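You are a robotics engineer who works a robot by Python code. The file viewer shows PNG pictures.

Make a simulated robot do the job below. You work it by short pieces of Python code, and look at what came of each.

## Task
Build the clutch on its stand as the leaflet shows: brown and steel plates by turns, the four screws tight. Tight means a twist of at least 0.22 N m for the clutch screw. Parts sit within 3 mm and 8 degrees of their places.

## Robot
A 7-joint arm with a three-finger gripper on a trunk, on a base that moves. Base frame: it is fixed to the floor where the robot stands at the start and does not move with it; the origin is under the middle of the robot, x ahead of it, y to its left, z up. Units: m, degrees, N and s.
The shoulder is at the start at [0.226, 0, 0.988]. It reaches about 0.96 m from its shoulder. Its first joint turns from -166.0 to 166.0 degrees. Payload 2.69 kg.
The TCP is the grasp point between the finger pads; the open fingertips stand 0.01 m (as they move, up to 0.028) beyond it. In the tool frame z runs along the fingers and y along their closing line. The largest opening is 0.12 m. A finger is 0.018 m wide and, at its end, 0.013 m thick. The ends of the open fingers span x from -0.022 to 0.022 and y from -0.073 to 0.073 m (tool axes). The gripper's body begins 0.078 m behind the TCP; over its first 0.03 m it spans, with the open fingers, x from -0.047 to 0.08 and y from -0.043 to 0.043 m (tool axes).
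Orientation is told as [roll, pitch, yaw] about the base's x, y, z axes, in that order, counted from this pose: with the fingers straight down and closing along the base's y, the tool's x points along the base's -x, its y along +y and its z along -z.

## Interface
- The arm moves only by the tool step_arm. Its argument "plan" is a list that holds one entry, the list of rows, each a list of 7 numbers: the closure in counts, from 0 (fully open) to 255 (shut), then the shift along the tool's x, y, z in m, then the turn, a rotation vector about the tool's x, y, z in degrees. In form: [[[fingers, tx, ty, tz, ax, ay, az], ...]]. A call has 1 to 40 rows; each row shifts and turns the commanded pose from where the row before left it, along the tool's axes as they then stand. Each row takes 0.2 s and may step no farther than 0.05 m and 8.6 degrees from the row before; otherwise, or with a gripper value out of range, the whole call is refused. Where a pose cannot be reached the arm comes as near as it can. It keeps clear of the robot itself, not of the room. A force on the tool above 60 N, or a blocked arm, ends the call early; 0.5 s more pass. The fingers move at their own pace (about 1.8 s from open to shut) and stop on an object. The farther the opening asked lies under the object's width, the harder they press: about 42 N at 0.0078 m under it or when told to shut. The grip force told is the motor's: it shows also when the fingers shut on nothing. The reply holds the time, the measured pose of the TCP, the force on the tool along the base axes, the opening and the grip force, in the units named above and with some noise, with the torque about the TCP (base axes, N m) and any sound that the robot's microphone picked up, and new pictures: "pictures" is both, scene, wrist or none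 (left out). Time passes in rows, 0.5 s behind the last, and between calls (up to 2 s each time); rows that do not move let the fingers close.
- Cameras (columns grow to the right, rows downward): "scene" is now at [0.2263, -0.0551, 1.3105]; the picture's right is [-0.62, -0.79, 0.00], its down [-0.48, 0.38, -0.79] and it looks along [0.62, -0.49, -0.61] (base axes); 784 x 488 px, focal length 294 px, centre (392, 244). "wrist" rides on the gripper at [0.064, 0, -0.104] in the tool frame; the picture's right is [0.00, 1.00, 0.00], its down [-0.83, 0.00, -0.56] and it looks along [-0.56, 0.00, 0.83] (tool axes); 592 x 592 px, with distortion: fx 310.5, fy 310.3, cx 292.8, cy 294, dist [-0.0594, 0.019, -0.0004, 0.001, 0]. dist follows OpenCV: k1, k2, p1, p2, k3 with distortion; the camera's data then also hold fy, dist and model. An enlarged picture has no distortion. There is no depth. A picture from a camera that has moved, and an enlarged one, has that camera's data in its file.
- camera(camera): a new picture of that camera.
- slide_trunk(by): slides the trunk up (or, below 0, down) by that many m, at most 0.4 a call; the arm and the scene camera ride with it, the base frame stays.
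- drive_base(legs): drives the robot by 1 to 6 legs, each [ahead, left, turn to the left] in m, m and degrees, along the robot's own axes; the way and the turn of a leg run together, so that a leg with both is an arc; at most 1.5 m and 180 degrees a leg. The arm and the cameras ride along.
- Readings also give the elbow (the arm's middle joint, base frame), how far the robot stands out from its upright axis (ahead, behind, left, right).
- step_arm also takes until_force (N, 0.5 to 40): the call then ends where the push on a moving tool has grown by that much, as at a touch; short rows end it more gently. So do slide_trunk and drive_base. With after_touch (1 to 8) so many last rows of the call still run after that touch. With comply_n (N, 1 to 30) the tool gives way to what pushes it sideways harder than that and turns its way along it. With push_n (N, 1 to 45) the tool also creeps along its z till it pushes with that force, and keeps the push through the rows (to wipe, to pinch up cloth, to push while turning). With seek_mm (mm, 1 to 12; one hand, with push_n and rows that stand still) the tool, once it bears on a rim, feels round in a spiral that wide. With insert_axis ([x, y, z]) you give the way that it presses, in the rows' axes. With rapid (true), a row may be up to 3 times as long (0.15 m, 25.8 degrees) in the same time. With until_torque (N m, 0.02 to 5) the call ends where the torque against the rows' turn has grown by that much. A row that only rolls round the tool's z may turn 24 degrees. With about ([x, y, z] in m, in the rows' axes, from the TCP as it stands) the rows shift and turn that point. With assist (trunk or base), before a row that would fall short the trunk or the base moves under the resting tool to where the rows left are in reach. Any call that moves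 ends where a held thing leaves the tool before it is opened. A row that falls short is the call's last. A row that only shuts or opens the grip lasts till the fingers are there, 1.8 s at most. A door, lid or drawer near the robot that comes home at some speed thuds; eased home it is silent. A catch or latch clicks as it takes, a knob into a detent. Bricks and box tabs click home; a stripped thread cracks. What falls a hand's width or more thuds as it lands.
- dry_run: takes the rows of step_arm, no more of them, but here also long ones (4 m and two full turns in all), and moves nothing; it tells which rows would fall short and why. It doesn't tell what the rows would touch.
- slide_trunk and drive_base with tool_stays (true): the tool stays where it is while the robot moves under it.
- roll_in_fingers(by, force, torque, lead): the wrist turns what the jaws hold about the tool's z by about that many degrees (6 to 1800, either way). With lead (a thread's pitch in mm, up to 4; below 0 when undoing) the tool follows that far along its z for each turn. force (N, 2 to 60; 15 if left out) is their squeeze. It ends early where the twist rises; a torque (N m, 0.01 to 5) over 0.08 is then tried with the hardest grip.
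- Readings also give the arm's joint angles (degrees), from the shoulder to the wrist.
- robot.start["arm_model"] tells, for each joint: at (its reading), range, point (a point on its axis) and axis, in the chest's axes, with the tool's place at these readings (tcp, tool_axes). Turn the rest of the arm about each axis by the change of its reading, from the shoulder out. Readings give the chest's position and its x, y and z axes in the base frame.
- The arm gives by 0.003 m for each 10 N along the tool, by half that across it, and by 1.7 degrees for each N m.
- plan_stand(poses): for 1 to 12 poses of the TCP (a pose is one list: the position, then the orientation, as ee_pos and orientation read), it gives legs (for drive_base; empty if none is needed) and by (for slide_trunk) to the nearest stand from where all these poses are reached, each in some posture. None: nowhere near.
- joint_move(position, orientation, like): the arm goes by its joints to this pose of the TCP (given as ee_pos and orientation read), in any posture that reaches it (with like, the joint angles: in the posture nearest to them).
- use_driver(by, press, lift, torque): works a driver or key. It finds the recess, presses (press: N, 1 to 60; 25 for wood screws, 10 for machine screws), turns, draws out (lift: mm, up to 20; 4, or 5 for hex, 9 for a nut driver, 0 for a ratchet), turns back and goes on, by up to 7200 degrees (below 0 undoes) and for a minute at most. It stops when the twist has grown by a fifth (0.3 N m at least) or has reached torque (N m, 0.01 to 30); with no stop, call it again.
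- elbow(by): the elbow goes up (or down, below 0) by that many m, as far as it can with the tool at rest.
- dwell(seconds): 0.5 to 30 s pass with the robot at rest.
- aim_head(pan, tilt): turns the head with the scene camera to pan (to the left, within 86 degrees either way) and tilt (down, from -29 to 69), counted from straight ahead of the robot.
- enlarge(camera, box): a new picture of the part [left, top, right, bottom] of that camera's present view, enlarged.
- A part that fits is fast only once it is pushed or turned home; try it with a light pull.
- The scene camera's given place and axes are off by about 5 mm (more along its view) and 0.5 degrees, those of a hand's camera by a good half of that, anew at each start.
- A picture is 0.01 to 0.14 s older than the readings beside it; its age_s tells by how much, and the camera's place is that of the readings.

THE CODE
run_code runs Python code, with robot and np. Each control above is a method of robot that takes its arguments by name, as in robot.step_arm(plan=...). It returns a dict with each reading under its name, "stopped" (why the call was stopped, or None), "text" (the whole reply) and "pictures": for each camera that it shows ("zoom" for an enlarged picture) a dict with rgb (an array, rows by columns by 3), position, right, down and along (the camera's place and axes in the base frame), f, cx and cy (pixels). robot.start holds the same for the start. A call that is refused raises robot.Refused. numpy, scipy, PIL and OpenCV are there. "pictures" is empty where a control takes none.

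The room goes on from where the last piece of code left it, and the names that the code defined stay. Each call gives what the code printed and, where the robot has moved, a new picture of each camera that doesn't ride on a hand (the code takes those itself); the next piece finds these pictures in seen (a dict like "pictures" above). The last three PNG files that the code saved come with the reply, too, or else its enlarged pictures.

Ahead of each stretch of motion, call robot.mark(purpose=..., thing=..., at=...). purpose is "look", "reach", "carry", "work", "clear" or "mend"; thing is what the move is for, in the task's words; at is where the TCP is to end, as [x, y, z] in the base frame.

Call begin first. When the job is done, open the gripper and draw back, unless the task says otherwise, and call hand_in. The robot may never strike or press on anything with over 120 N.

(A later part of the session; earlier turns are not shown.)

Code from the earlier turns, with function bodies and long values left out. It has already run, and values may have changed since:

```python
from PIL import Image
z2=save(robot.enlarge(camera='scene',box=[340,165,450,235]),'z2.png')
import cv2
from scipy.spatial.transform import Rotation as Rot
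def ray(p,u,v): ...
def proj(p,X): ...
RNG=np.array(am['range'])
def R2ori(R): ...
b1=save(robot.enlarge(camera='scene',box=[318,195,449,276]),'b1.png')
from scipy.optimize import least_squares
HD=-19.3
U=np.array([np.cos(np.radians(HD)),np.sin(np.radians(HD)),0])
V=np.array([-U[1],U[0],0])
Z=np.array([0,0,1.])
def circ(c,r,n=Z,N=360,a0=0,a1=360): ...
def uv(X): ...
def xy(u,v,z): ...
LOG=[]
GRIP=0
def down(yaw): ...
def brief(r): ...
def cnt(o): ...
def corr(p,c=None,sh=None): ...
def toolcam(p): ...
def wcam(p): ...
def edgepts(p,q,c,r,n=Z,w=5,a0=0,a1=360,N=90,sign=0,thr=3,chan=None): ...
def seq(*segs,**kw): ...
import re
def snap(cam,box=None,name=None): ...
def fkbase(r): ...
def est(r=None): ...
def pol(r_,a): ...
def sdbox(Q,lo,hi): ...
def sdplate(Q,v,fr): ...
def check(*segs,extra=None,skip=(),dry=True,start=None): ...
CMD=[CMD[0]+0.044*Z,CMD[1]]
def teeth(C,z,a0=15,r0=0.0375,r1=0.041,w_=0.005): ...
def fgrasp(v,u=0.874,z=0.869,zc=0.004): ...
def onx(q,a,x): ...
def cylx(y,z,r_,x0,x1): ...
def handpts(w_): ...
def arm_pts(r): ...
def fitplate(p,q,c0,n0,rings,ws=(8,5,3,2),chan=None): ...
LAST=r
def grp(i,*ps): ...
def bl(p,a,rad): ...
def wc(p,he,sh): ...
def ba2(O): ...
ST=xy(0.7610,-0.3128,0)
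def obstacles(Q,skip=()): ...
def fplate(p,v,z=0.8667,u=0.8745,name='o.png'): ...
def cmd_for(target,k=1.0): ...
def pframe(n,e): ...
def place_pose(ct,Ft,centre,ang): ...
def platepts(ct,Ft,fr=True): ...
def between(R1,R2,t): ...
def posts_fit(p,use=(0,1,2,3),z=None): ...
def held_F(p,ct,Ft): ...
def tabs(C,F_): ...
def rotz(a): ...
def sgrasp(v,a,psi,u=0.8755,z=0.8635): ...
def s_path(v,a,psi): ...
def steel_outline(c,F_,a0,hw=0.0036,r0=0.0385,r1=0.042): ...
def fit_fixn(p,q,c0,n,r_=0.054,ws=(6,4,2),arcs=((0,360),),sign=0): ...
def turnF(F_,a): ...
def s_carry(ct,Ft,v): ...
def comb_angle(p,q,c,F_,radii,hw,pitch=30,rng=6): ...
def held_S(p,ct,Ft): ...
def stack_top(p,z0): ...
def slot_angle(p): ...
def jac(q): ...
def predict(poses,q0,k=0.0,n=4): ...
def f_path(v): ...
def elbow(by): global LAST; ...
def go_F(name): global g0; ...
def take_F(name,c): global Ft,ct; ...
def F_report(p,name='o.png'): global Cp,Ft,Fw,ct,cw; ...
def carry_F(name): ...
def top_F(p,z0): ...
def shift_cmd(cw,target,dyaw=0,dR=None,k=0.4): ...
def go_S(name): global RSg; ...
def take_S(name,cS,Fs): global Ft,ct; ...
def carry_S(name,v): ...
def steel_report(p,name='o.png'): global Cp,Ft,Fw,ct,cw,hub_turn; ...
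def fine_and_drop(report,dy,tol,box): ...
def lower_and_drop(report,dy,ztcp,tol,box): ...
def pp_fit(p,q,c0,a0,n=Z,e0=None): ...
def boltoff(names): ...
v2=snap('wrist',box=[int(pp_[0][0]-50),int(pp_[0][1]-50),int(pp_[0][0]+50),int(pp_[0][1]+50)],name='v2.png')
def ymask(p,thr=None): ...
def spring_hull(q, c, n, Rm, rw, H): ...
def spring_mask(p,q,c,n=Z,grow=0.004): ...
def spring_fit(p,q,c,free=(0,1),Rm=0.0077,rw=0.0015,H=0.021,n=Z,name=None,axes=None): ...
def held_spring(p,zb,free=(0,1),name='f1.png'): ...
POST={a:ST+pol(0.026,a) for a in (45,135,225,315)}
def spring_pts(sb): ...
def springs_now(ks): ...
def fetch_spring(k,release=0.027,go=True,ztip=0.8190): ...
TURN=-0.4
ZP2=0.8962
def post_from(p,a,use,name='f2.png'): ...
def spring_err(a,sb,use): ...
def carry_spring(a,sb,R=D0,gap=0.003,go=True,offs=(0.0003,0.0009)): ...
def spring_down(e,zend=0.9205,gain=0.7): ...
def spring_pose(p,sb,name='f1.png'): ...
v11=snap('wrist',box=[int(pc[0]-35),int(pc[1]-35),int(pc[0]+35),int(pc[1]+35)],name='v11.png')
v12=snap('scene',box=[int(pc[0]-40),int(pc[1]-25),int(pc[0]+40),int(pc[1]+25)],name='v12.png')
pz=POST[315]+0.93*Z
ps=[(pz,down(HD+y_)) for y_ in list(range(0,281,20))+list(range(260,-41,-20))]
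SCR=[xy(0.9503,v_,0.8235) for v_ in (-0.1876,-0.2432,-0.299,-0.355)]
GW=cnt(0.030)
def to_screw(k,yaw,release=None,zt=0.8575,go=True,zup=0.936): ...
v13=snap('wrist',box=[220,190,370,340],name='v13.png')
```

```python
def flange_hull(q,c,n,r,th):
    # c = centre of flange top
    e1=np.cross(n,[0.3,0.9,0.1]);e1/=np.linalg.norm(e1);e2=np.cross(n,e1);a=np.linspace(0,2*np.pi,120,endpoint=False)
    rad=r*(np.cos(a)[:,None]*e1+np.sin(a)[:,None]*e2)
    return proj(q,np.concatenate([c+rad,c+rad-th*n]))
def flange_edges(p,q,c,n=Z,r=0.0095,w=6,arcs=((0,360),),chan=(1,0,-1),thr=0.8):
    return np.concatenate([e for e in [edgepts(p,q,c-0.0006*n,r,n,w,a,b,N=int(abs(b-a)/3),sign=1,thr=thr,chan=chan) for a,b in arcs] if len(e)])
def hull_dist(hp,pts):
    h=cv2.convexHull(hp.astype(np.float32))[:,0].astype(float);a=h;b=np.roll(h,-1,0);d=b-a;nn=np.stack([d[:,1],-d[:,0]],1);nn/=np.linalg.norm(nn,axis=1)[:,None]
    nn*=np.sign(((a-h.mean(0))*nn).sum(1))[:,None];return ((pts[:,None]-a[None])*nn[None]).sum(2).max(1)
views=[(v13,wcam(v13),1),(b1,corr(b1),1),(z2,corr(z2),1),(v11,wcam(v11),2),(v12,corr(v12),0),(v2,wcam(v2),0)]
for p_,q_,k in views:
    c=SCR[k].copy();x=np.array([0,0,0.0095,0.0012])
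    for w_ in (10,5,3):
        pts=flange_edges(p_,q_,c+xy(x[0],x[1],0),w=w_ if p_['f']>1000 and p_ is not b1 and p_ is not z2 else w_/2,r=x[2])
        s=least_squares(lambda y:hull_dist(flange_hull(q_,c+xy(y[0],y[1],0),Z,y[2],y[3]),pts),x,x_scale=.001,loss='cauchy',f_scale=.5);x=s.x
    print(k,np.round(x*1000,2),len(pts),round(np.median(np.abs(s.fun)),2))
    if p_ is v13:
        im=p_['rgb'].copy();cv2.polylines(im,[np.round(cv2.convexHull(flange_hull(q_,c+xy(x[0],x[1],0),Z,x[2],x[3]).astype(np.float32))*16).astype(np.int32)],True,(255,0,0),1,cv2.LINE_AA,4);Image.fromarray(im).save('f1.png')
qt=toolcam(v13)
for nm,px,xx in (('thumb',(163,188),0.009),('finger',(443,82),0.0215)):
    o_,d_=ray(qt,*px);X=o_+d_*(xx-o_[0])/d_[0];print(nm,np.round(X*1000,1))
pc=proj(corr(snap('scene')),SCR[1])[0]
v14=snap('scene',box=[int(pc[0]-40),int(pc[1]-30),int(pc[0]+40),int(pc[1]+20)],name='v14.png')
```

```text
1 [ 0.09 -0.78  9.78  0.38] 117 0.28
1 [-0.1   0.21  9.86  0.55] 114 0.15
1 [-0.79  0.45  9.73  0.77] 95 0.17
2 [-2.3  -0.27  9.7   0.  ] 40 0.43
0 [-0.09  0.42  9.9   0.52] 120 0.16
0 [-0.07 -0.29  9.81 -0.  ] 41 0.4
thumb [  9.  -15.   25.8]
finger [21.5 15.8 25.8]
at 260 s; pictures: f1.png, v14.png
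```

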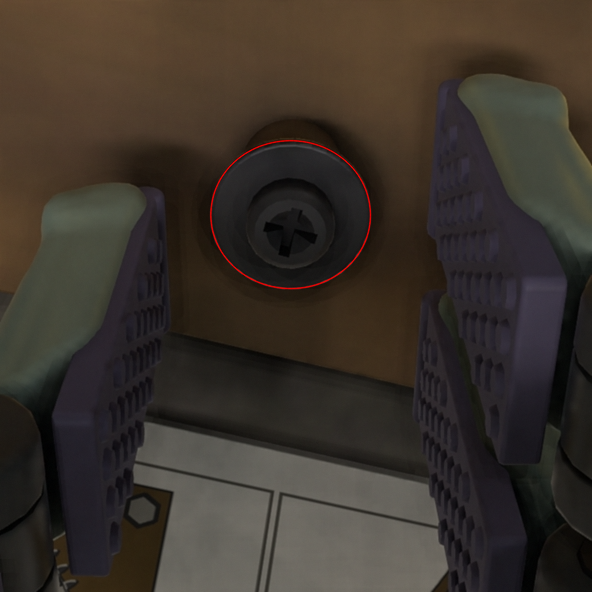

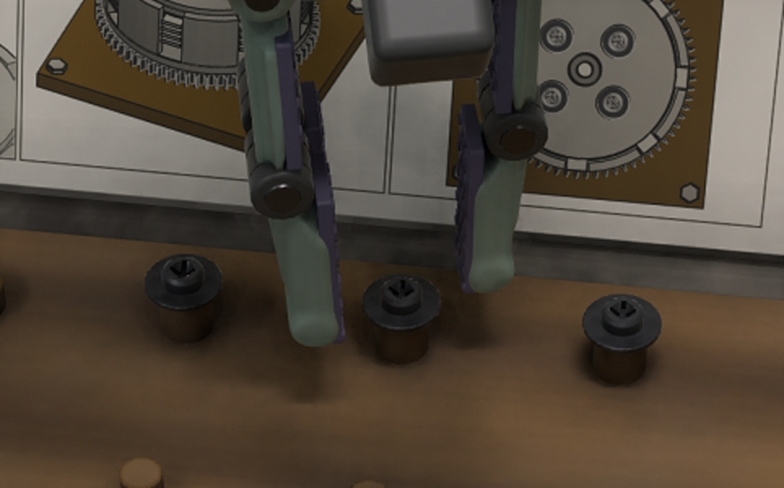

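```python
RFL=0.0098
def flange_fit(p,c0,q=None,free=(0,1),n=Z,axes=None,arcs=((0,360),),name='f1.png',ws=(14,6,3),**kw):
    q=q or wcam(p);axes=np.array([U,V,Z]) if axes is None else axes;x=np.zeros(3)
    for w_ in ws:
        pts=flange_edges(p,q,c0+x@axes,n=n,w=w_,r=RFL,arcs=arcs,**kw)
        def res(y):
            x2=x.copy();x2[list(free)]=y;return hull_dist(flange_hull(q,c0+x2@axes,n,RFL,0.0005),pts)
        s=least_squares(res,x[list(free)],x_scale=.001,loss='cauchy',f_scale=.5);x[list(free)]=s.x
    c=c0+x@axes
    if name:
        im=p['rgb'].copy();cv2.polylines(im,[np.round(cv2.convexHull(flange_hull(q,c,n,RFL,0.0005).astype(np.float32))*16).astype(np.int32)],True,(255,0,0),1,cv2.LINE_AA,4)
        for a_ in pts: im[int(round(a_[1])),int(round(a_[0]))]=(0,255,255)
        Image.fromarray(im).save(name)
    return c,len(pts),round(float(np.median(np.abs(s.fun))),2)
def intool(X):
    T,R=est();return R.T@(X-T)
seq(([(CMD[0]+xy(-0.0003,-0.0007,-0.0100),CMD[1])],None,0.004))
v15=snap('wrist',box=[220,200,370,350],name='v15.png')
for fr_ in ((0,1),(0,1,2)):
    o=flange_fit(v15,SCR[1],free=fr_);print(uv(o[0]),o[1:],np.round(intool(o[0])*1000,2))
```

```text
t 261.7 uvz [ 0.9524 -0.2465  0.8493] ori [-0.3, -0.2, -4.8] F [-0.4, 0.6, 1.3] T [-0.01, 0.0, 0.0] open 0.0303 gf 0.2 q [-56.4, 97.7, 88.8, 99.0, 82.2, 89.6, 125.2] stopped None
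  > joints allow a turn about the tool's z of: [40.0, -300.0]
  fk [ 0.9518 -0.2449  0.8482] fk-cmd mm [1.6 0.1 0.7] read-cmd [ 2.3 -1.5  1.8] deg [-0.33 -0.19 -0.55] chest [0.2102, -0.4222, 1.0298]
[ 0.9507 -0.2437  0.8235] (112, 0.38) [ 0.8   1.82 24.82]
[ 0.9509 -0.2436  0.8231] (109, 0.34) [ 0.64  1.82 25.2 ]
at 262 s; pictures: scene, v15.png, f1.png
```

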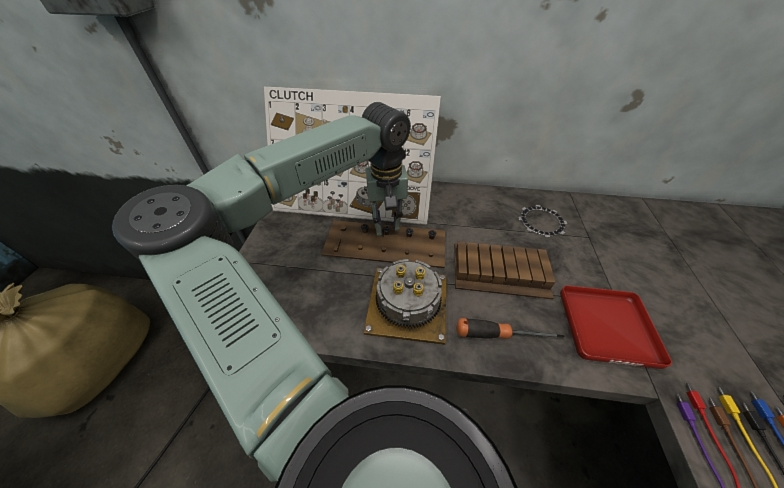

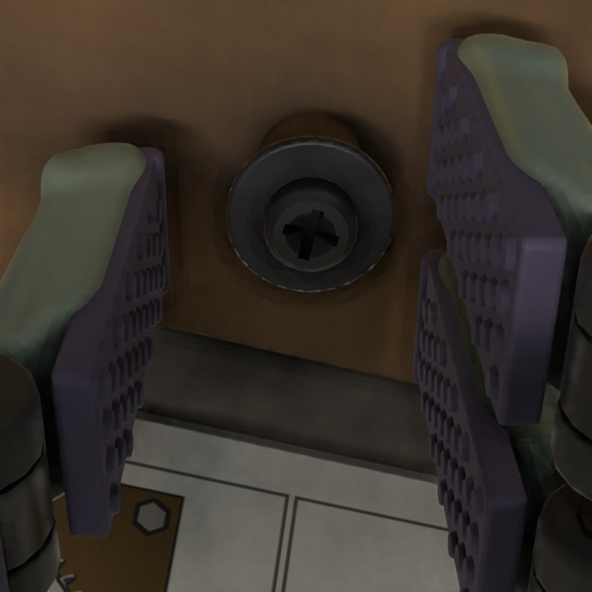

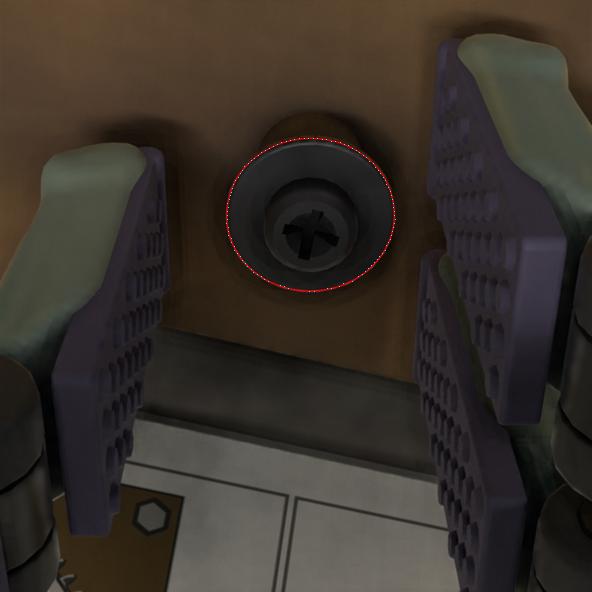

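```python
seq(([(CMD[0]+xy(0.0,0.0004,-0.0016),CMD[1])],None,0.002),('grip',cnt(0.0125),3))
v15=snap('wrist',box=[220,200,370,350],name='v15.png')
for fr_ in ((0,1),(0,1,2)):
    o=flange_fit(v15,SCR[1],free=fr_);print(uv(o[0]),o[1:],np.round(intool(o[0])*1000,2))
```

```text
t 263.2 uvz [ 0.9513 -0.2451  0.8476] ori [-0.3, -0.2, -4.3] F [-0.4, -0.4, 0.3] T [0.03, -0.01, -0.02] open 0.0193 gf 25.3 q [-56.4, 97.6, 88.9, 99.0, 82.3, 89.5, 124.7] stopped None
  > mean force: [-0.33, 0.29, 0.04]
  > joints allow a turn about the tool's z of: [40.0, -300.0]
  fk [ 0.9519 -0.2449  0.8469] fk-cmd mm [ 1.7 -0.3  1. ] read-cmd [ 1.1 -0.5  1.7] deg [-0.35 -0.19 -0.04] chest [0.2102, -0.4222, 1.0298]
[ 0.9512 -0.2446  0.8235] (91, 0.33) [ 0.6   0.54 23.5 ]
[ 0.9514 -0.2446  0.8231] (85, 0.3) [ 0.4   0.54 23.93]
at 263 s; pictures: scene, v15.png, f1.png
```

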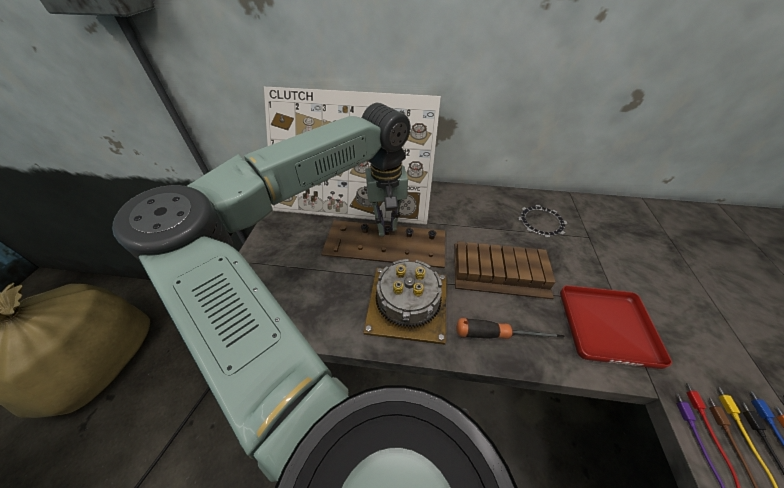

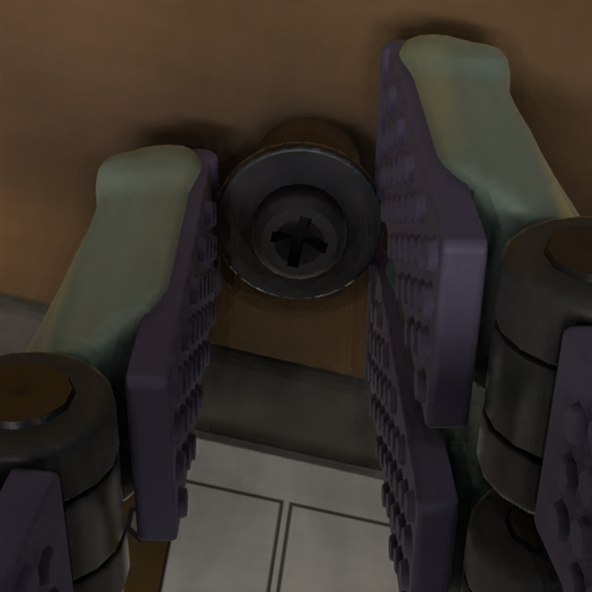

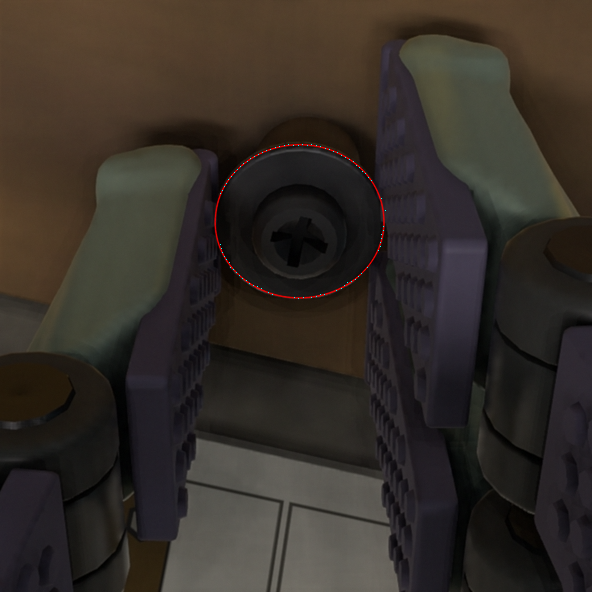

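```python
fl=np.array([0.0003,0.00055,0.0239])
def screw_pts(fl): return np.array([fl+[0,0,0.016],fl+[0.0098,0,0],fl+[-0.0098,0,0]])
def carry_screw(a,fl,yaw,hgt=0.018,go=True,offs=(0.0001,0.0012),y0=None):
    R=down(HD+yaw);c0=uv(CMD[0]);tg=ST+xy(0.0002,-0.0003,ZP2+hgt)+pol(0.026,a+TURN)-R@fl
    cm=tg-xy(*offs,0);m=uv(cm)
    if y0 is None: y0=R2ori(CMD[1])[2]-HD
    dy=(yaw-y0+180)%360-180
    d=np.array([m[0]-c0[0],m[1]-c0[1]]);L=np.linalg.norm(d);d/=L
    s1=[([(CMD[0]+0.016*Z,CMD[1])],None,0.007)]
    wp=[(xy(c0[0]-0.004,c0[1],c0[2]+0.04),down(HD+y0+0.05*dy)),(xy(*(c0[:2]+d*0.06),0.940),down(HD+y0+0.4*dy)),(xy(*(m[:2]-d*0.03),m[2]+0.018),down(HD+y0+0.95*dy)),(xy(m[0],m[1],m[2]+0.010),R)]
    segs=s1+[(wp,None,0.028),([(cm,R)],None,0.004)]
    cl,ok=check(*segs,extra=screw_pts(fl),skip=('pp','board','table'))
    if go and ok and cl>0.5:
        robot.mark(purpose='carry',thing='screw',at=(tg-0.012*Z).tolist());seq(*segs)
    return tg
def screw_err(a,use,box=(165,120,435,390)):
    p=snap('wrist',box=list(box),name='tmp.png');P_=post_from(p,a,use);T,R=est();e=(T+R@fl)-P_;print('flange - post mm (u,v,z)',np.round(uv(e)*1000,2),'off',np.round(uv(T-CMD[0])*1000,1));return e,p
tg=carry_screw(45,fl,20)
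e,v7=screw_err(45,(315,135,225))
pc=proj(corr(snap('scene')),POST[45]+0.905*Z)[0]
v14=snap('scene',box=[int(pc[0]-40),int(pc[1]-25),int(pc[0]+40),int(pc[1]+25)],name='v14.png')
```

```text
19 rows; clearance mm [(1.5, 'posts', 18), (26.0, 'basket', 18), (38.8, 'leaflet', 0), (127.4, 'driver', 18)] every row is in reach
t 267.1 uvz [ 0.7809 -0.2951  0.9397] ori [0.0, 0.1, 0.2] F [-0.1, -1.0, -0.7] T [0.01, 0.0, -0.01] open 0.0193 gf 25.6 q [-71.5, 106.3, 72.2, 129.4, 66.2, 92.8, 101.8] stopped None
  > joints allow a turn about the tool's z of: [70.0, -50.0]
  fk [ 0.7798 -0.2943  0.9381] fk-cmd mm [-0.2  2.2 -0. ] read-cmd [0.8 1.4 1.6] deg [ 0.02  0.   -0.53] chest [0.2116, -0.4226, 1.0308]
  from 315 [ 0.7795 -0.2946  0.8962] (0.052, 84)
  from 135 [ 0.7797 -0.2945  0.8962] (0.096, 61)
  from 225 [ 0.7796 -0.2946  0.8962] (0.144, 79)
flange - post mm (u,v,z) [-0.09  0.58 18.24] off [-0.1  2.1  0.2]
at 267 s; pictures: scene, tmp.png, f2.png, v14.png
```

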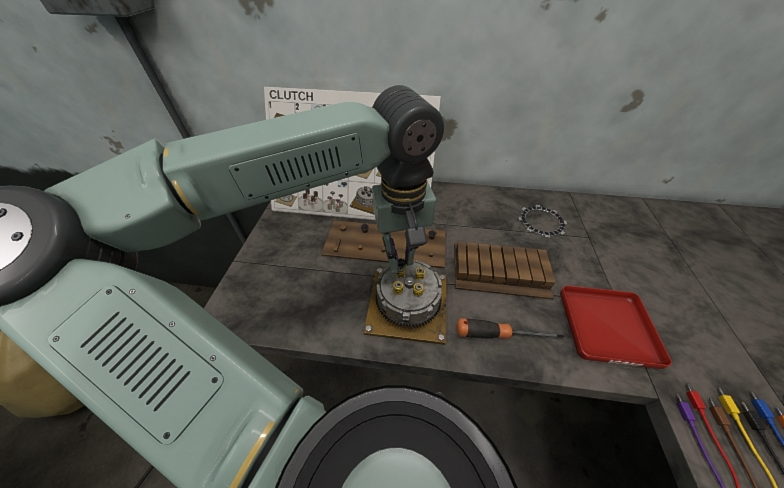

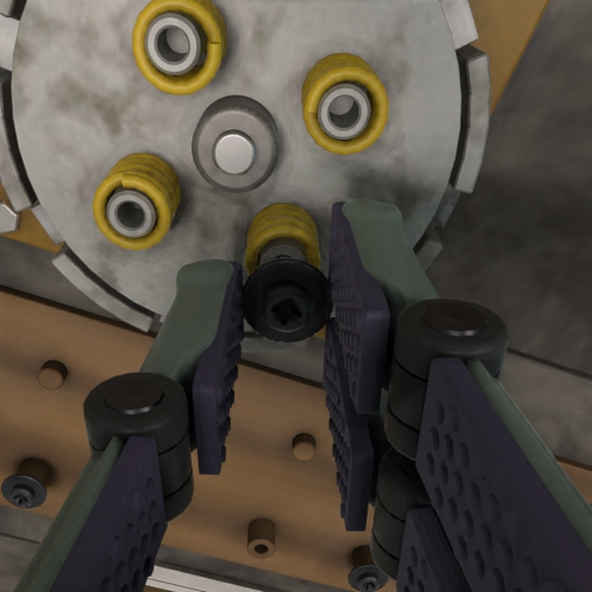

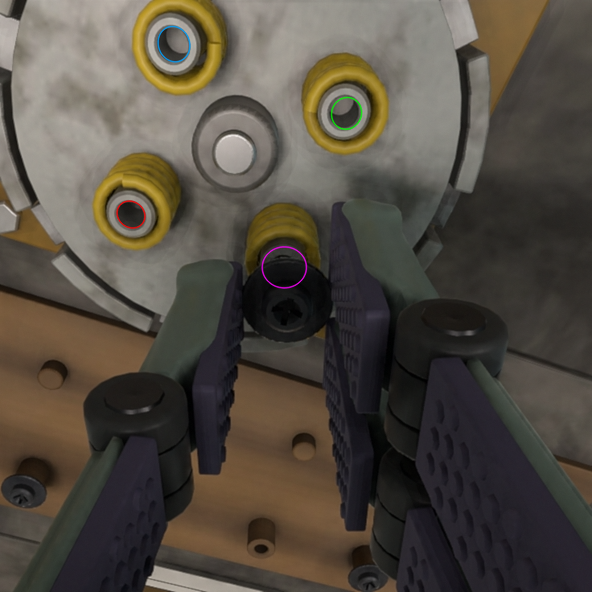

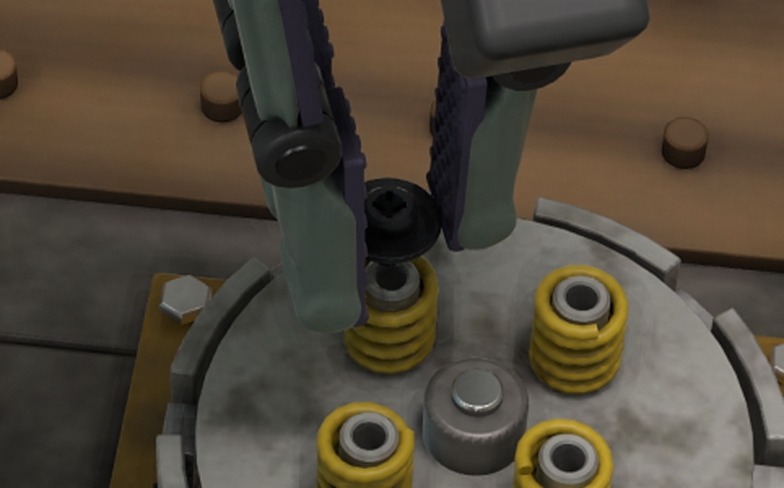

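```python
v16=snap('wrist',box=[220,200,370,350],name='tmp.png')
def boost(p,g=0.55): return (255*(p['rgb']/255.)**g).astype(np.uint8)
Image.fromarray(cv2.resize(np.concatenate([boost(v15)[100:340,170:430],boost(v16)[100:340,170:430]],1),None,fx=2.5,fy=2.5,interpolation=cv2.INTER_CUBIC)).save('cmp.png')
```

```text
at 267 s; pictures: tmp.png, cmp.png
```

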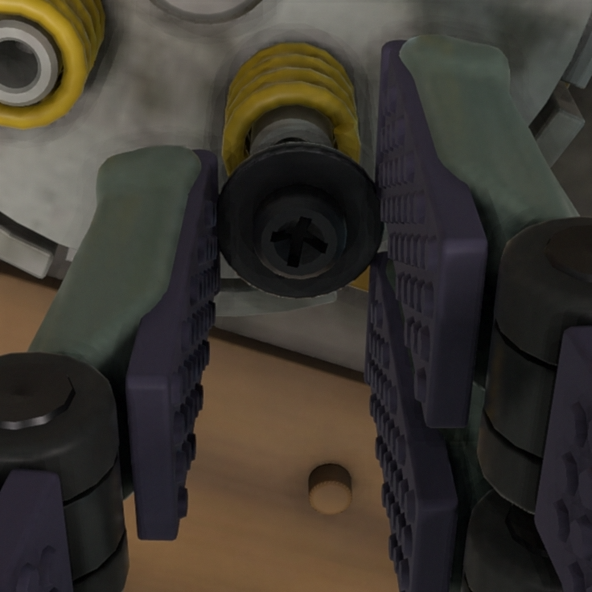

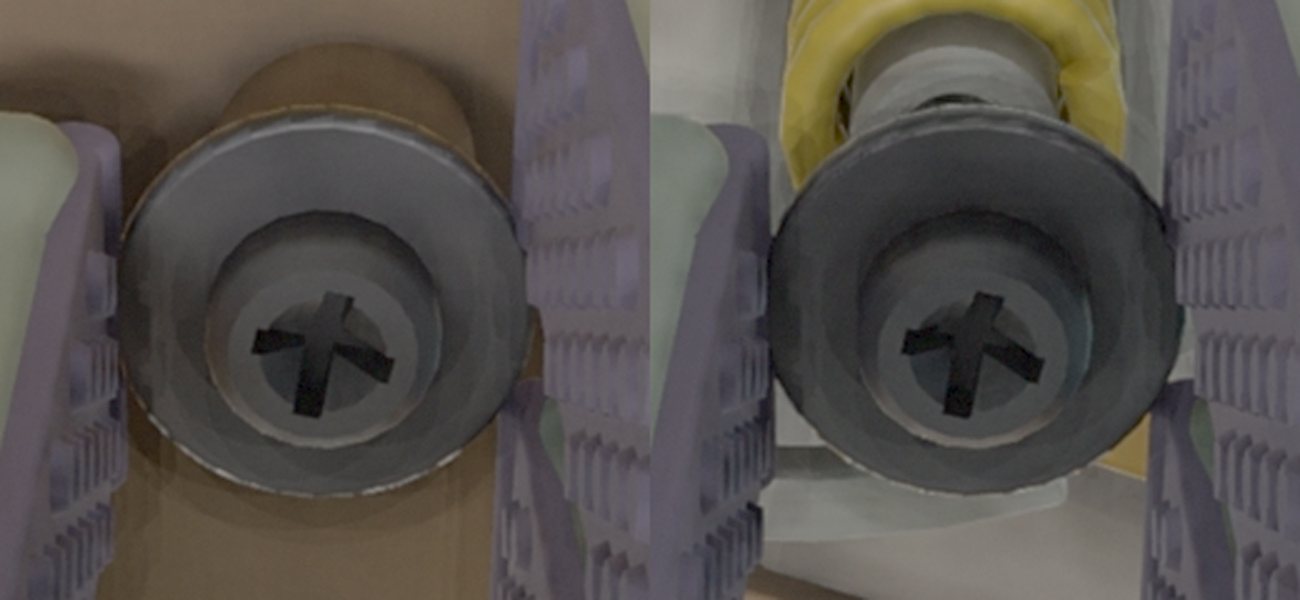

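```python
c=CMD[0].copy()
seq(([(c-0.0175*Z,CMD[1])],None,0.003),until_force=3)
e,v7=screw_err(45,(315,135,225))
v16=snap('wrist',box=[220,200,370,350],name='v16.png')
```

```text
t 268.9 uvz [ 0.7804 -0.2957  0.9264] ori [-0.1, 0.1, 0.2] F [-0.2, -0.2, 0.3] T [-0.05, -0.01, -0.01] open 0.0193 gf 24.9 q [-71.3, 105.4, 73.8, 130.2, 67.8, 91.9, 101.4] stopped stopped in row 7: the force on the tool changed by as much as was asked; the commanded pose now lies on the row's line, as far along as the tool got
  > joints allow a turn about the tool's z of: [70.0, -70.0]
  > stopped in row 7: the force on the tool changed by as much as was asked; the commanded pose now lies on the row's line, as far along as the tool got
  fk [ 0.7801 -0.2951  0.9257] fk-cmd mm [-0.   1.4  0. ] read-cmd [0.3 0.8 0.7] deg [-0.07  0.06 -0.56] chest [0.2115, -0.4226, 1.0308]
  from 315 [ 0.7795 -0.2945  0.8962] (0.054, 89)
  from 135 [ 0.7796 -0.2946  0.8962] (0.111, 60)
  from 225 [ 0.7798 -0.2946  0.8962] (0.138, 77)
flange - post mm (u,v,z) [-0.   -0.24  5.68] off [0.  1.3 0.1]
at 269 s; pictures: scene, tmp.png, f2.png, v16.png
```

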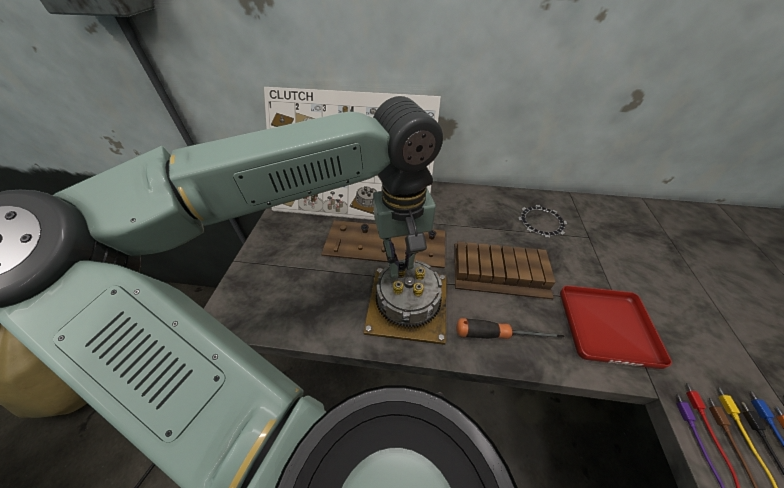

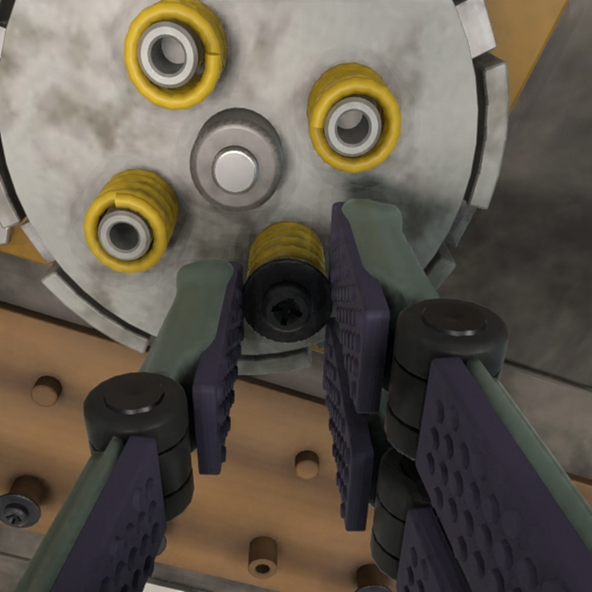

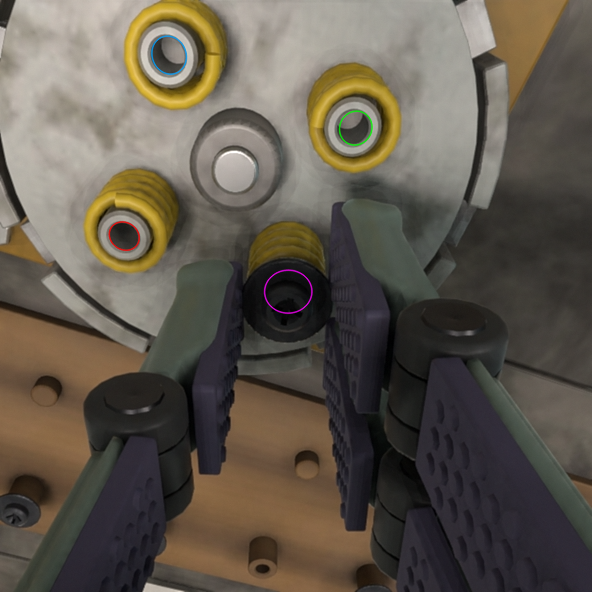

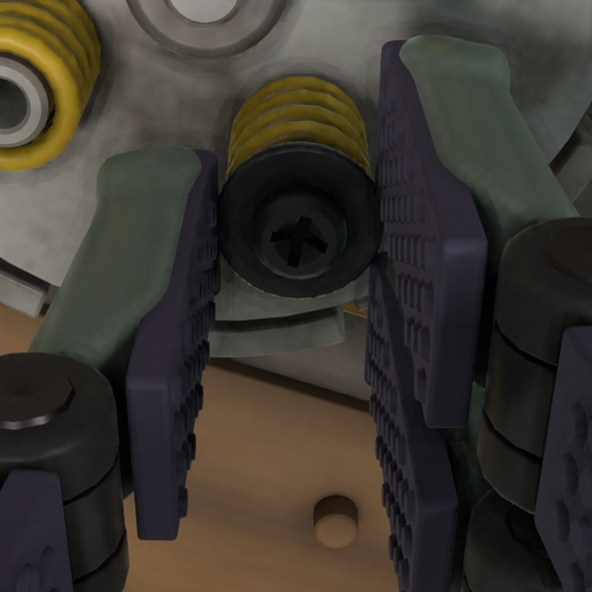

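```python
def yaw_now(): return (R2ori(CMD[1])[2]-HD+60)%360-60
def roll_rows(dy,g,mx=23.5):
    n=int(np.ceil(abs(dy)/mx));return [[g,0,0,0,0,0,-dy/n]]*n
def raw(rows,**kw):
    """send raw rows, keep CMD in step"""
    global LAST,CMD,GRIP
    r=robot.step_arm(plan=[rows],**kw);LAST=r
    p,R=CMD[0].copy(),CMD[1].copy();k=len(rows)
    if r['stopped']:
        m=re.search(r'row (\d+)',r['stopped']);k=int(m.group(1)) if m else k
    for w_ in rows[:k]:
        p=p+R@np.array(w_[1:4],float);R=R@Rot.from_rotvec(w_[4:7],degrees=True).as_matrix()
    GRIP=rows[k-1][0];pf,Rf=fkbase(r)
    if r['stopped']:
        dz=Rot.from_matrix(R.T@est()[1]).as_rotvec(degrees=True)[2];R=R@Rot.from_rotvec([0,0,dz],degrees=True).as_matrix()
    CMD=[p,R];LOG.append((r,list(CMD)));brief(r)
    print('  fk',uv(pf),'fk-cmd mm',np.round(uv(pf-CMD[0])*1000,1),'deg',np.round(Rot.from_matrix(Rf@CMD[1].T).as_rotvec(degrees=True),2),'yaw',round(yaw_now(),1),'elbow',r['elbow'])
    return r
robot.mark(purpose='work',thing='screw',at=CMD[0].tolist())
r=raw([[GRIP,0,0,0.0007,0,0,0]]+roll_rows(-64,GRIP)+[[GRIP,0,0,0,0,0,0]]*2,until_torque=0.15)
v16=snap('wrist',box=[220,200,370,350],name='v16.png')
```

```text
t 270.2 uvz [ 0.7799 -0.2961  0.9257] ori [0.1, -0.5, -63.6] F [0.8, 0.8, 3.0] T [-0.04, 0.08, -0.01] open 0.0193 gf 25.4 q [-68.3, 95.9, 69.7, 130.5, 72.2, 101.0, 161.7] stopped None
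  > mean force: [0.7, 0.21, 2.97]
  > joints allow a turn about the tool's z of: [10.0, -130.0]
  fk [ 0.7797 -0.2955  0.9255] fk-cmd mm [-0.4  1.   0.5] deg [-0.26 -0.21 -0.38] yaw -44.0 elbow [0.5536, -0.1961, 1.0836]
at 270 s; pictures: scene, v16.png
```

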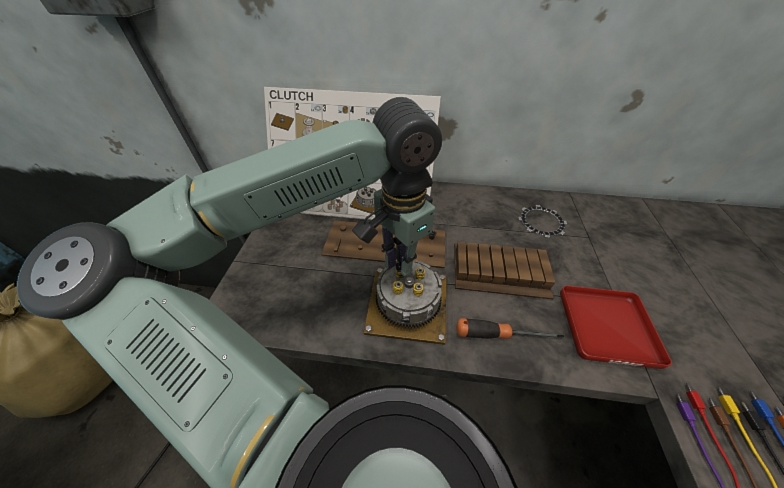

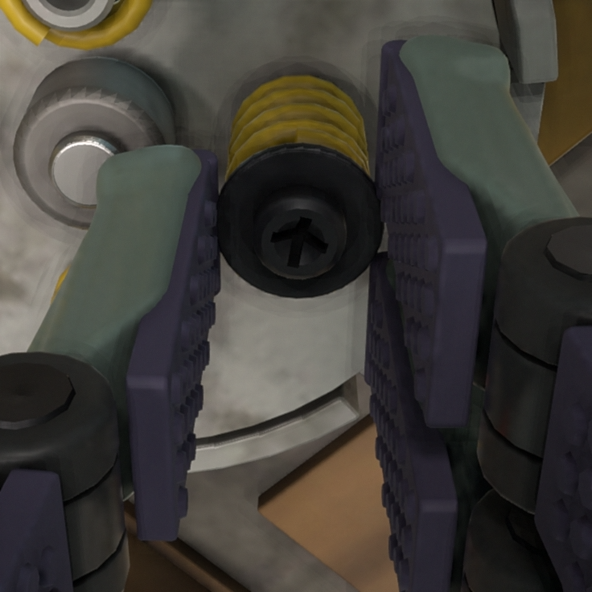

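```python
GO=cnt(0.0255);GL=cnt(0.016)
TOT={45:64.}
def quiet(rows,**kw):
    import io,contextlib
    with contextlib.redirect_stdout(io.StringIO()): r=raw(rows,**kw)
    mf=[l for l in r['text'].split('\n') if l.startswith(('mean','sound','heard'))]
    extra=[l for l in r['text'].split('\n') if not l.startswith(('clock','ee_pos','orientation','wrist_force','wrist_torque','opening','gripper_force','joint','elbow','trunk travel','robot x','stands out','chest','head pan','mean'))]
    print('t',r['clock'],'yaw',round(yaw_now()),'F',r['wrist_force'],'Tz',r['wrist_torque'][2],'open',r['opening'],'gf',r['gripper_force'],'off',np.round(uv(fkbase(r)[0]-CMD[0])*1000,1),'z',round(est()[0][2],4),'q2',r['joint angles'][1],'q7',r['joint angles'][6],mf,extra)
    return r
def stroke(a,hi,lo,shift=None,g=GL,tq=0.12,mx=23.5):
    rows=[[GO,0,0,0,0,0,0]]+roll_rows(hi-yaw_now(),GO)
    if shift is not None:
        Rn=down(HD+hi);rows+=[[GO,*(Rn.T@shift),0,0,0]]
    quiet(rows)
    r=quiet([[g,0,0,0,0,0,0]]+roll_rows(lo-hi,g,mx),until_torque=tq)
    TOT[a]=TOT.get(a,0)+hi-yaw_now();return r
def flange_z(name='f1.png'):
    p=snap('wrist',box=[220,200,370,350],name='tmp.png');q=toolcam(p)
    out=[]
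    for fr_ in ((1,2),):
        o=flange_fit(p,fl.copy(),q=q,free=fr_,n=np.array([0,0,-1.]),axes=np.eye(3),arcs=FARC,chan=(.33,.33,.33),thr=0.8,name=name);out.append(o)
    print('flange in tool',np.round(out[0][0]*1000,2),out[0][1:]);return out[0][0]
print(np.round(circ(np.zeros(3),1,np.array([0,0,-1.]),5,0,360),2))
r=stroke(45,96,-44)
v16=snap('wrist',box=[220,200,370,350],name='v16.png')
```

```text
[[-0.94  0.33  0.  ]
 [ 0.33  0.94  0.  ]
 [ 0.94 -0.33  0.  ]
 [-0.33 -0.94  0.  ]
 [-0.94  0.33  0.  ]]
t 272.3 yaw 96 F [0.0, -0.5, -0.2] Tz 0.02 open 0.0253 gf 0.0 off [ 0.1  0.5 -0.3] z 0.9248 q2 108.5 q7 26.0 [] []
t 274.6 yaw -44 F [-3.1, 0.3, -0.5] Tz 0.05 open 0.0195 gf 12.4 off [-0.6  1.6  0.4] z 0.9253 q2 95.8 q7 162.2 [] []
at 275 s; pictures: scene, v16.png
```

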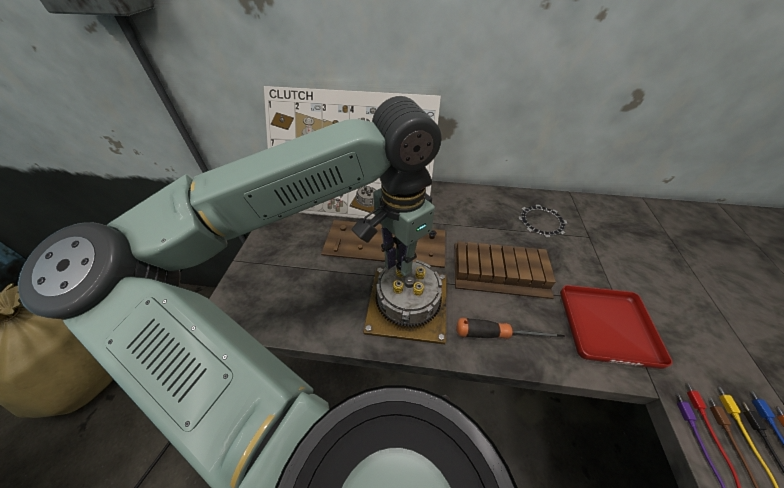

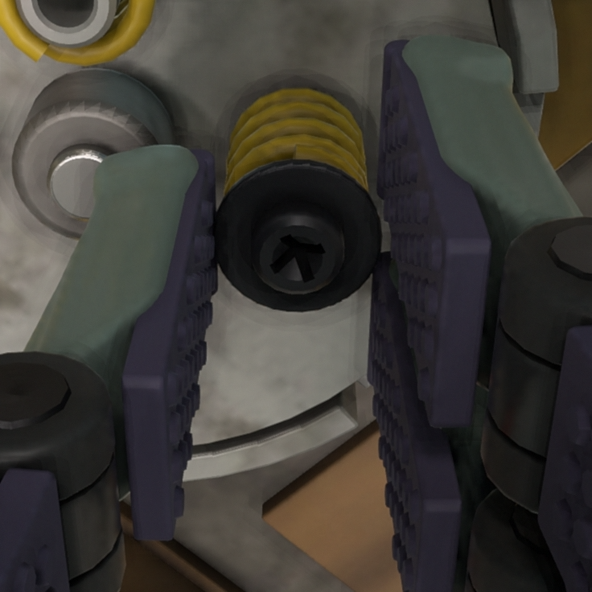

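```python
pc=proj(corr(snap('scene')),POST[45]+0.900*Z)[0]
v14=snap('scene',box=[int(pc[0]-40),int(pc[1]-25),int(pc[0]+40),int(pc[1]+25)],name='v14.png')
e,v7=screw_err(45,(135,225),box=(120,100,420,400))
print(LAST['text'])
```

```text
from 135 [ 0.7807 -0.2956  0.8962] (0.054, 79)
  from 225 [ 0.7805 -0.2953  0.8962] (0.066, 90)
flange - post mm (u,v,z) [-0.95  1.01  5.16] off [-0.5  1.5  0.3]
clock: 274.6
ee_pos: [0.6386, -0.5368, 0.9248]
orientation: [-0.4, -0.1, -64.1]
wrist_force: [-3.1, 0.3, -0.5]
wrist_torque: [0.02, 0.13, 0.05]
opening: 0.0195
gripper_force: 12.4
joint angles: [-68.2, 95.8, 69.6, 130.2, 71.9, 101.4, 162.2]
elbow: [0.5564, -0.1945, 1.0772]
joints allow a turn about the tool's z of: [10.0, -140.0]
trunk travel left (down, up): [-0.608, 0.005]
robot x, y, heading: [0.0904, -0.3859, -16.9]
stands out: [0.617, 0.306, 0.384, 0.306]
chest position: [0.2113, -0.422, 1.0291]
chest axes: [[0.9564, -0.292, 0.0001], [0.292, 0.9564, 0.0], [-0.0001, 0.0, 1.0]]
head pan, tilt: [5.0, 48.0]
at 275 s; pictures: v14.png, tmp.png, f2.png
```

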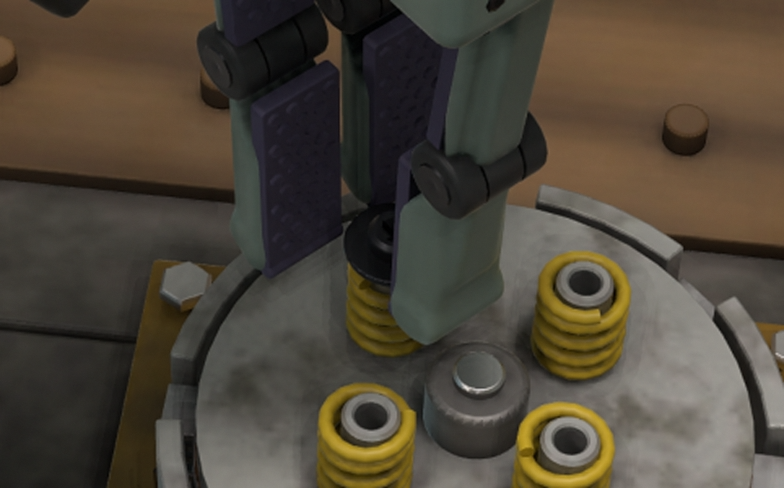

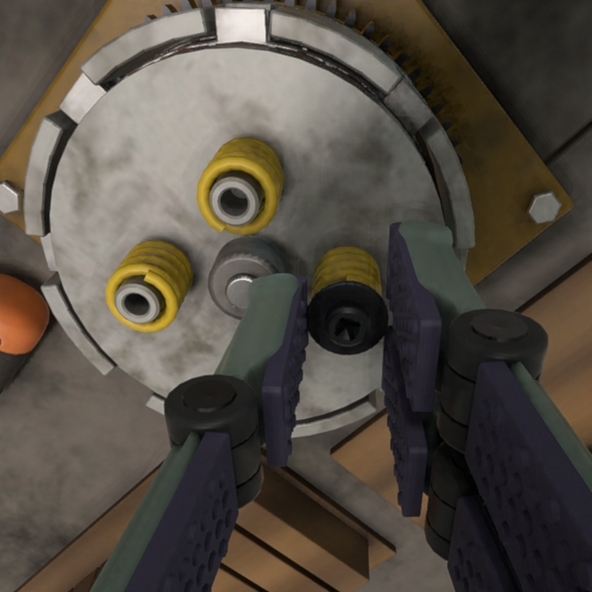

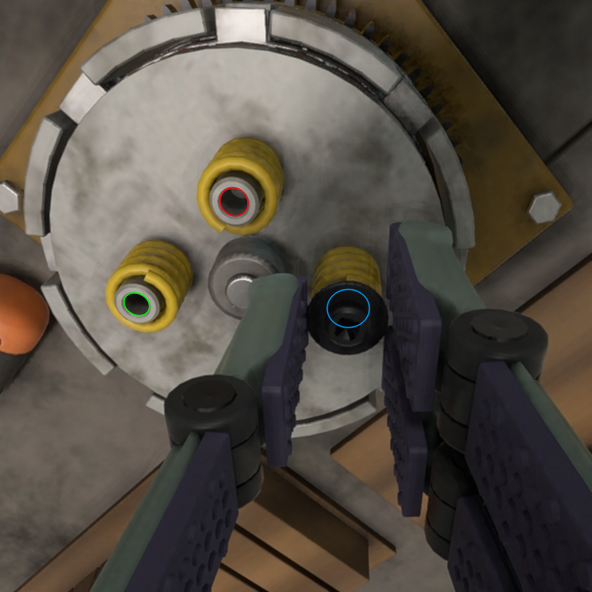

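```python
def screw_h(a,use,h0=0.005,name='f1.png',arcs=((0,360),),verbose=True):
    """height of the flange top over the post top, assuming it is on the post's axis"""
    p=snap('wrist',box=[130,110,450,430],name='tmp.png')
    import io,contextlib
    with contextlib.redirect_stdout(io.StringIO()): P_=post_from(p,a,use,name='f2.png')
    z_=snap('wrist',box=[220,200,370,350],name='tmp.png');z_['read']=p['read'];q=wcam(z_);T,R=p['read']
    zz=dict(z_);zz['rgb']=(255*(z_['rgb']/255.)**0.5)
    x=np.zeros(2);axes=np.array([Z,R[:,1]]);c0=P_+h0*Z
    for w_ in (14,6,3):
        pts=np.concatenate([e for e in [edgepts(zz,q,c0+x@axes-0.0005*Z,RFL+0.0001,Z,w_,0,360,N=120,sign=1,thr=1.5,chan=(.5,.5,0))] if len(e)])
        s=least_squares(lambda y:hull_dist(flange_hull(q,c0+y@axes,Z,RFL,0.001),pts),x,x_scale=.001,loss='cauchy',f_scale=.4);x=s.x
    c=c0+x@axes
    im=zz['rgb'].astype(np.uint8).copy();cv2.polylines(im,[np.round(cv2.convexHull(flange_hull(q,c,Z,RFL,0.001).astype(np.float32))*16).astype(np.int32)],True,(255,0,0),1,cv2.LINE_AA,4)
    cv2.polylines(im,[np.round(proj(q,circ(c+0.004*Z,0.0043))*16).astype(np.int32)],True,(0,255,0),1,cv2.LINE_AA,4)
    Image.fromarray(im).save(name)
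    ct_=R.T@(c-T)
    print('h mm',round((h0+x[0])*1000,2),'side',round(x[1]*1000,2),'res',round(np.median(np.abs(s.fun)),2),'flange in tool',np.round(ct_*1000,2),'post',uv(P_));return h0+x[0],ct_,P_
screw_h(45,(135,225),name='f0.png')
quiet([[GO,0,0,0,0,0,0]]+roll_rows(96-yaw_now(),GO))
screw_h(45,(315,225))
im=np.concatenate([np.array(Image.open('f0.png')),np.array(Image.open('f1.png'))],1);Image.fromarray(im).save('cmp.png')
```

```text
h mm 5.98 side -0.22 res 0.5 flange in tool [-1.09  0.29 23.08] post [ 0.7806 -0.2955  0.8962]
t 276.7 yaw 96 F [-0.1, -0.1, 0.0] Tz 0.02 open 0.0256 gf 0.0 off [1.2 0.7 1.7] z 0.9264 q2 109.6 q7 26.6 [] []
h mm 5.03 side 0.09 res 0.6 flange in tool [-1.48  1.05 25.11] post [ 0.7801 -0.2947  0.8962]
at 277 s; pictures: scene, tmp.png, f1.png, cmp.png
```

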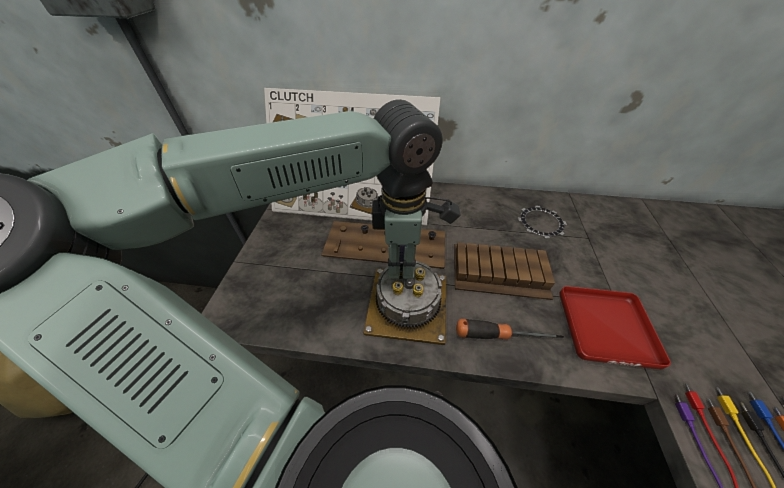

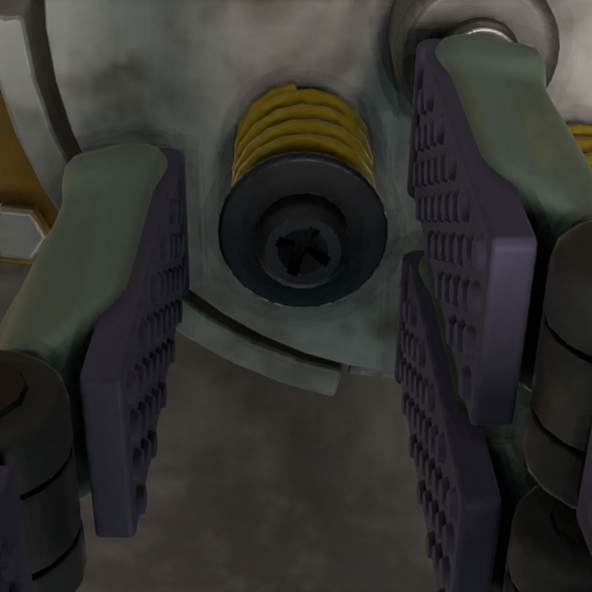

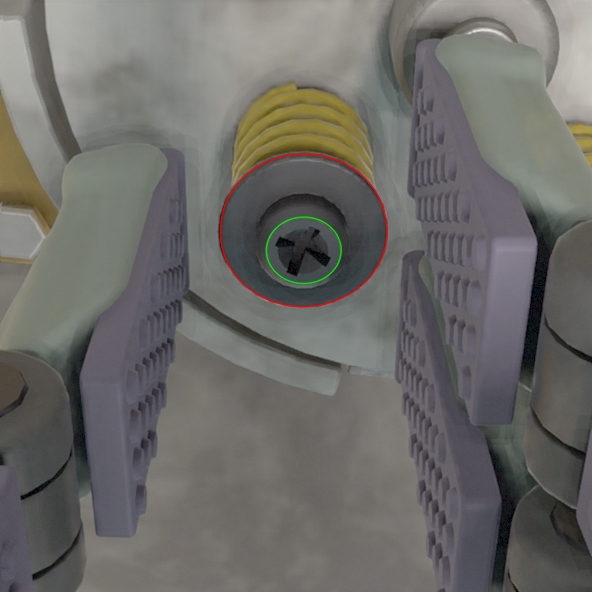

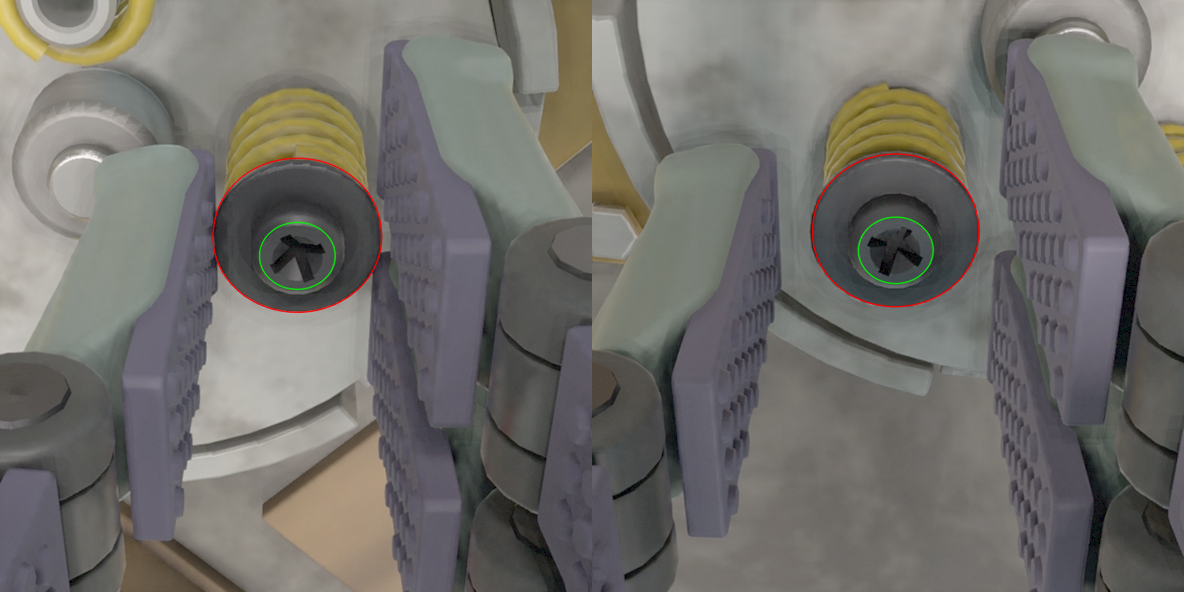

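```python
def fwd(a,lo,g=GL,tq=0.12,mx=23.5,shift=None):
    hi=yaw_now();rows=[]
    if shift is not None: rows+=[[GRIP,*(CMD[1].T@shift),0,0,0]]
    r=quiet(rows+[[g,0,0,0,0,0,0]]+roll_rows(lo-hi,g,mx),until_torque=tq)
    TOT[a]=TOT.get(a,0)+hi-yaw_now();return r
def back(hi): return quiet([[GO,0,0,0,0,0,0]]+roll_rows(hi-yaw_now(),GO))
r=fwd(45,-44,shift=xy(-0.0002,0,-0.0007))
for i in range(2):
    if r['stopped']: break
    back(96);r=fwd(45,-44)
if not r['stopped']:
    back(96);screw_h(45,(315,225),h0=0.004)
print(TOT)
```

```text
t 278.9 yaw -44 F [0.3, 0.1, -0.2] Tz -0.01 open 0.019 gf 11.0 off [-0.4  1.3  0.2] z 0.9245 q2 96.1 q7 162.0 [] []
t 281.0 yaw 96 F [0.9, 0.4, 0.1] Tz 0.03 open 0.0255 gf 0.0 off [0.7 0.8 0.5] z 0.9248 q2 109.3 q7 26.4 [] []
t 283.2 yaw -44 F [-2.6, 2.0, -0.4] Tz 0.03 open 0.0194 gf 11.8 off [-0.1  1.2 -1. ] z 0.9234 q2 95.7 q7 161.8 [] []
t 285.5 yaw 96 F [-0.7, 1.0, 0.6] Tz -0.02 open 0.025 gf 0.0 off [0.2 1.  0.3] z 0.9246 q2 110.0 q7 26.9 [] []
t 287.8 yaw -44 F [-3.6, 0.7, -0.3] Tz -0.01 open 0.0189 gf 11.9 off [-0.3  1.2 -1.2] z 0.9232 q2 96.4 q7 162.2 [] []
t 289.9 yaw 96 F [0.7, -0.1, -0.1] Tz 0.01 open 0.0251 gf 0.1 off [ 0.   2.4 -1.3] z 0.9232 q2 107.0 q7 25.7 [] []
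h mm 3.44 side 0.15 res 0.33 flange in tool [ 0.33  0.94 23.52] post [ 0.7793 -0.2946  0.8962]
{45: np.float64(624.0000000000002)}
at 290 s; pictures: scene, f2.png, tmp.png, f1.png
```

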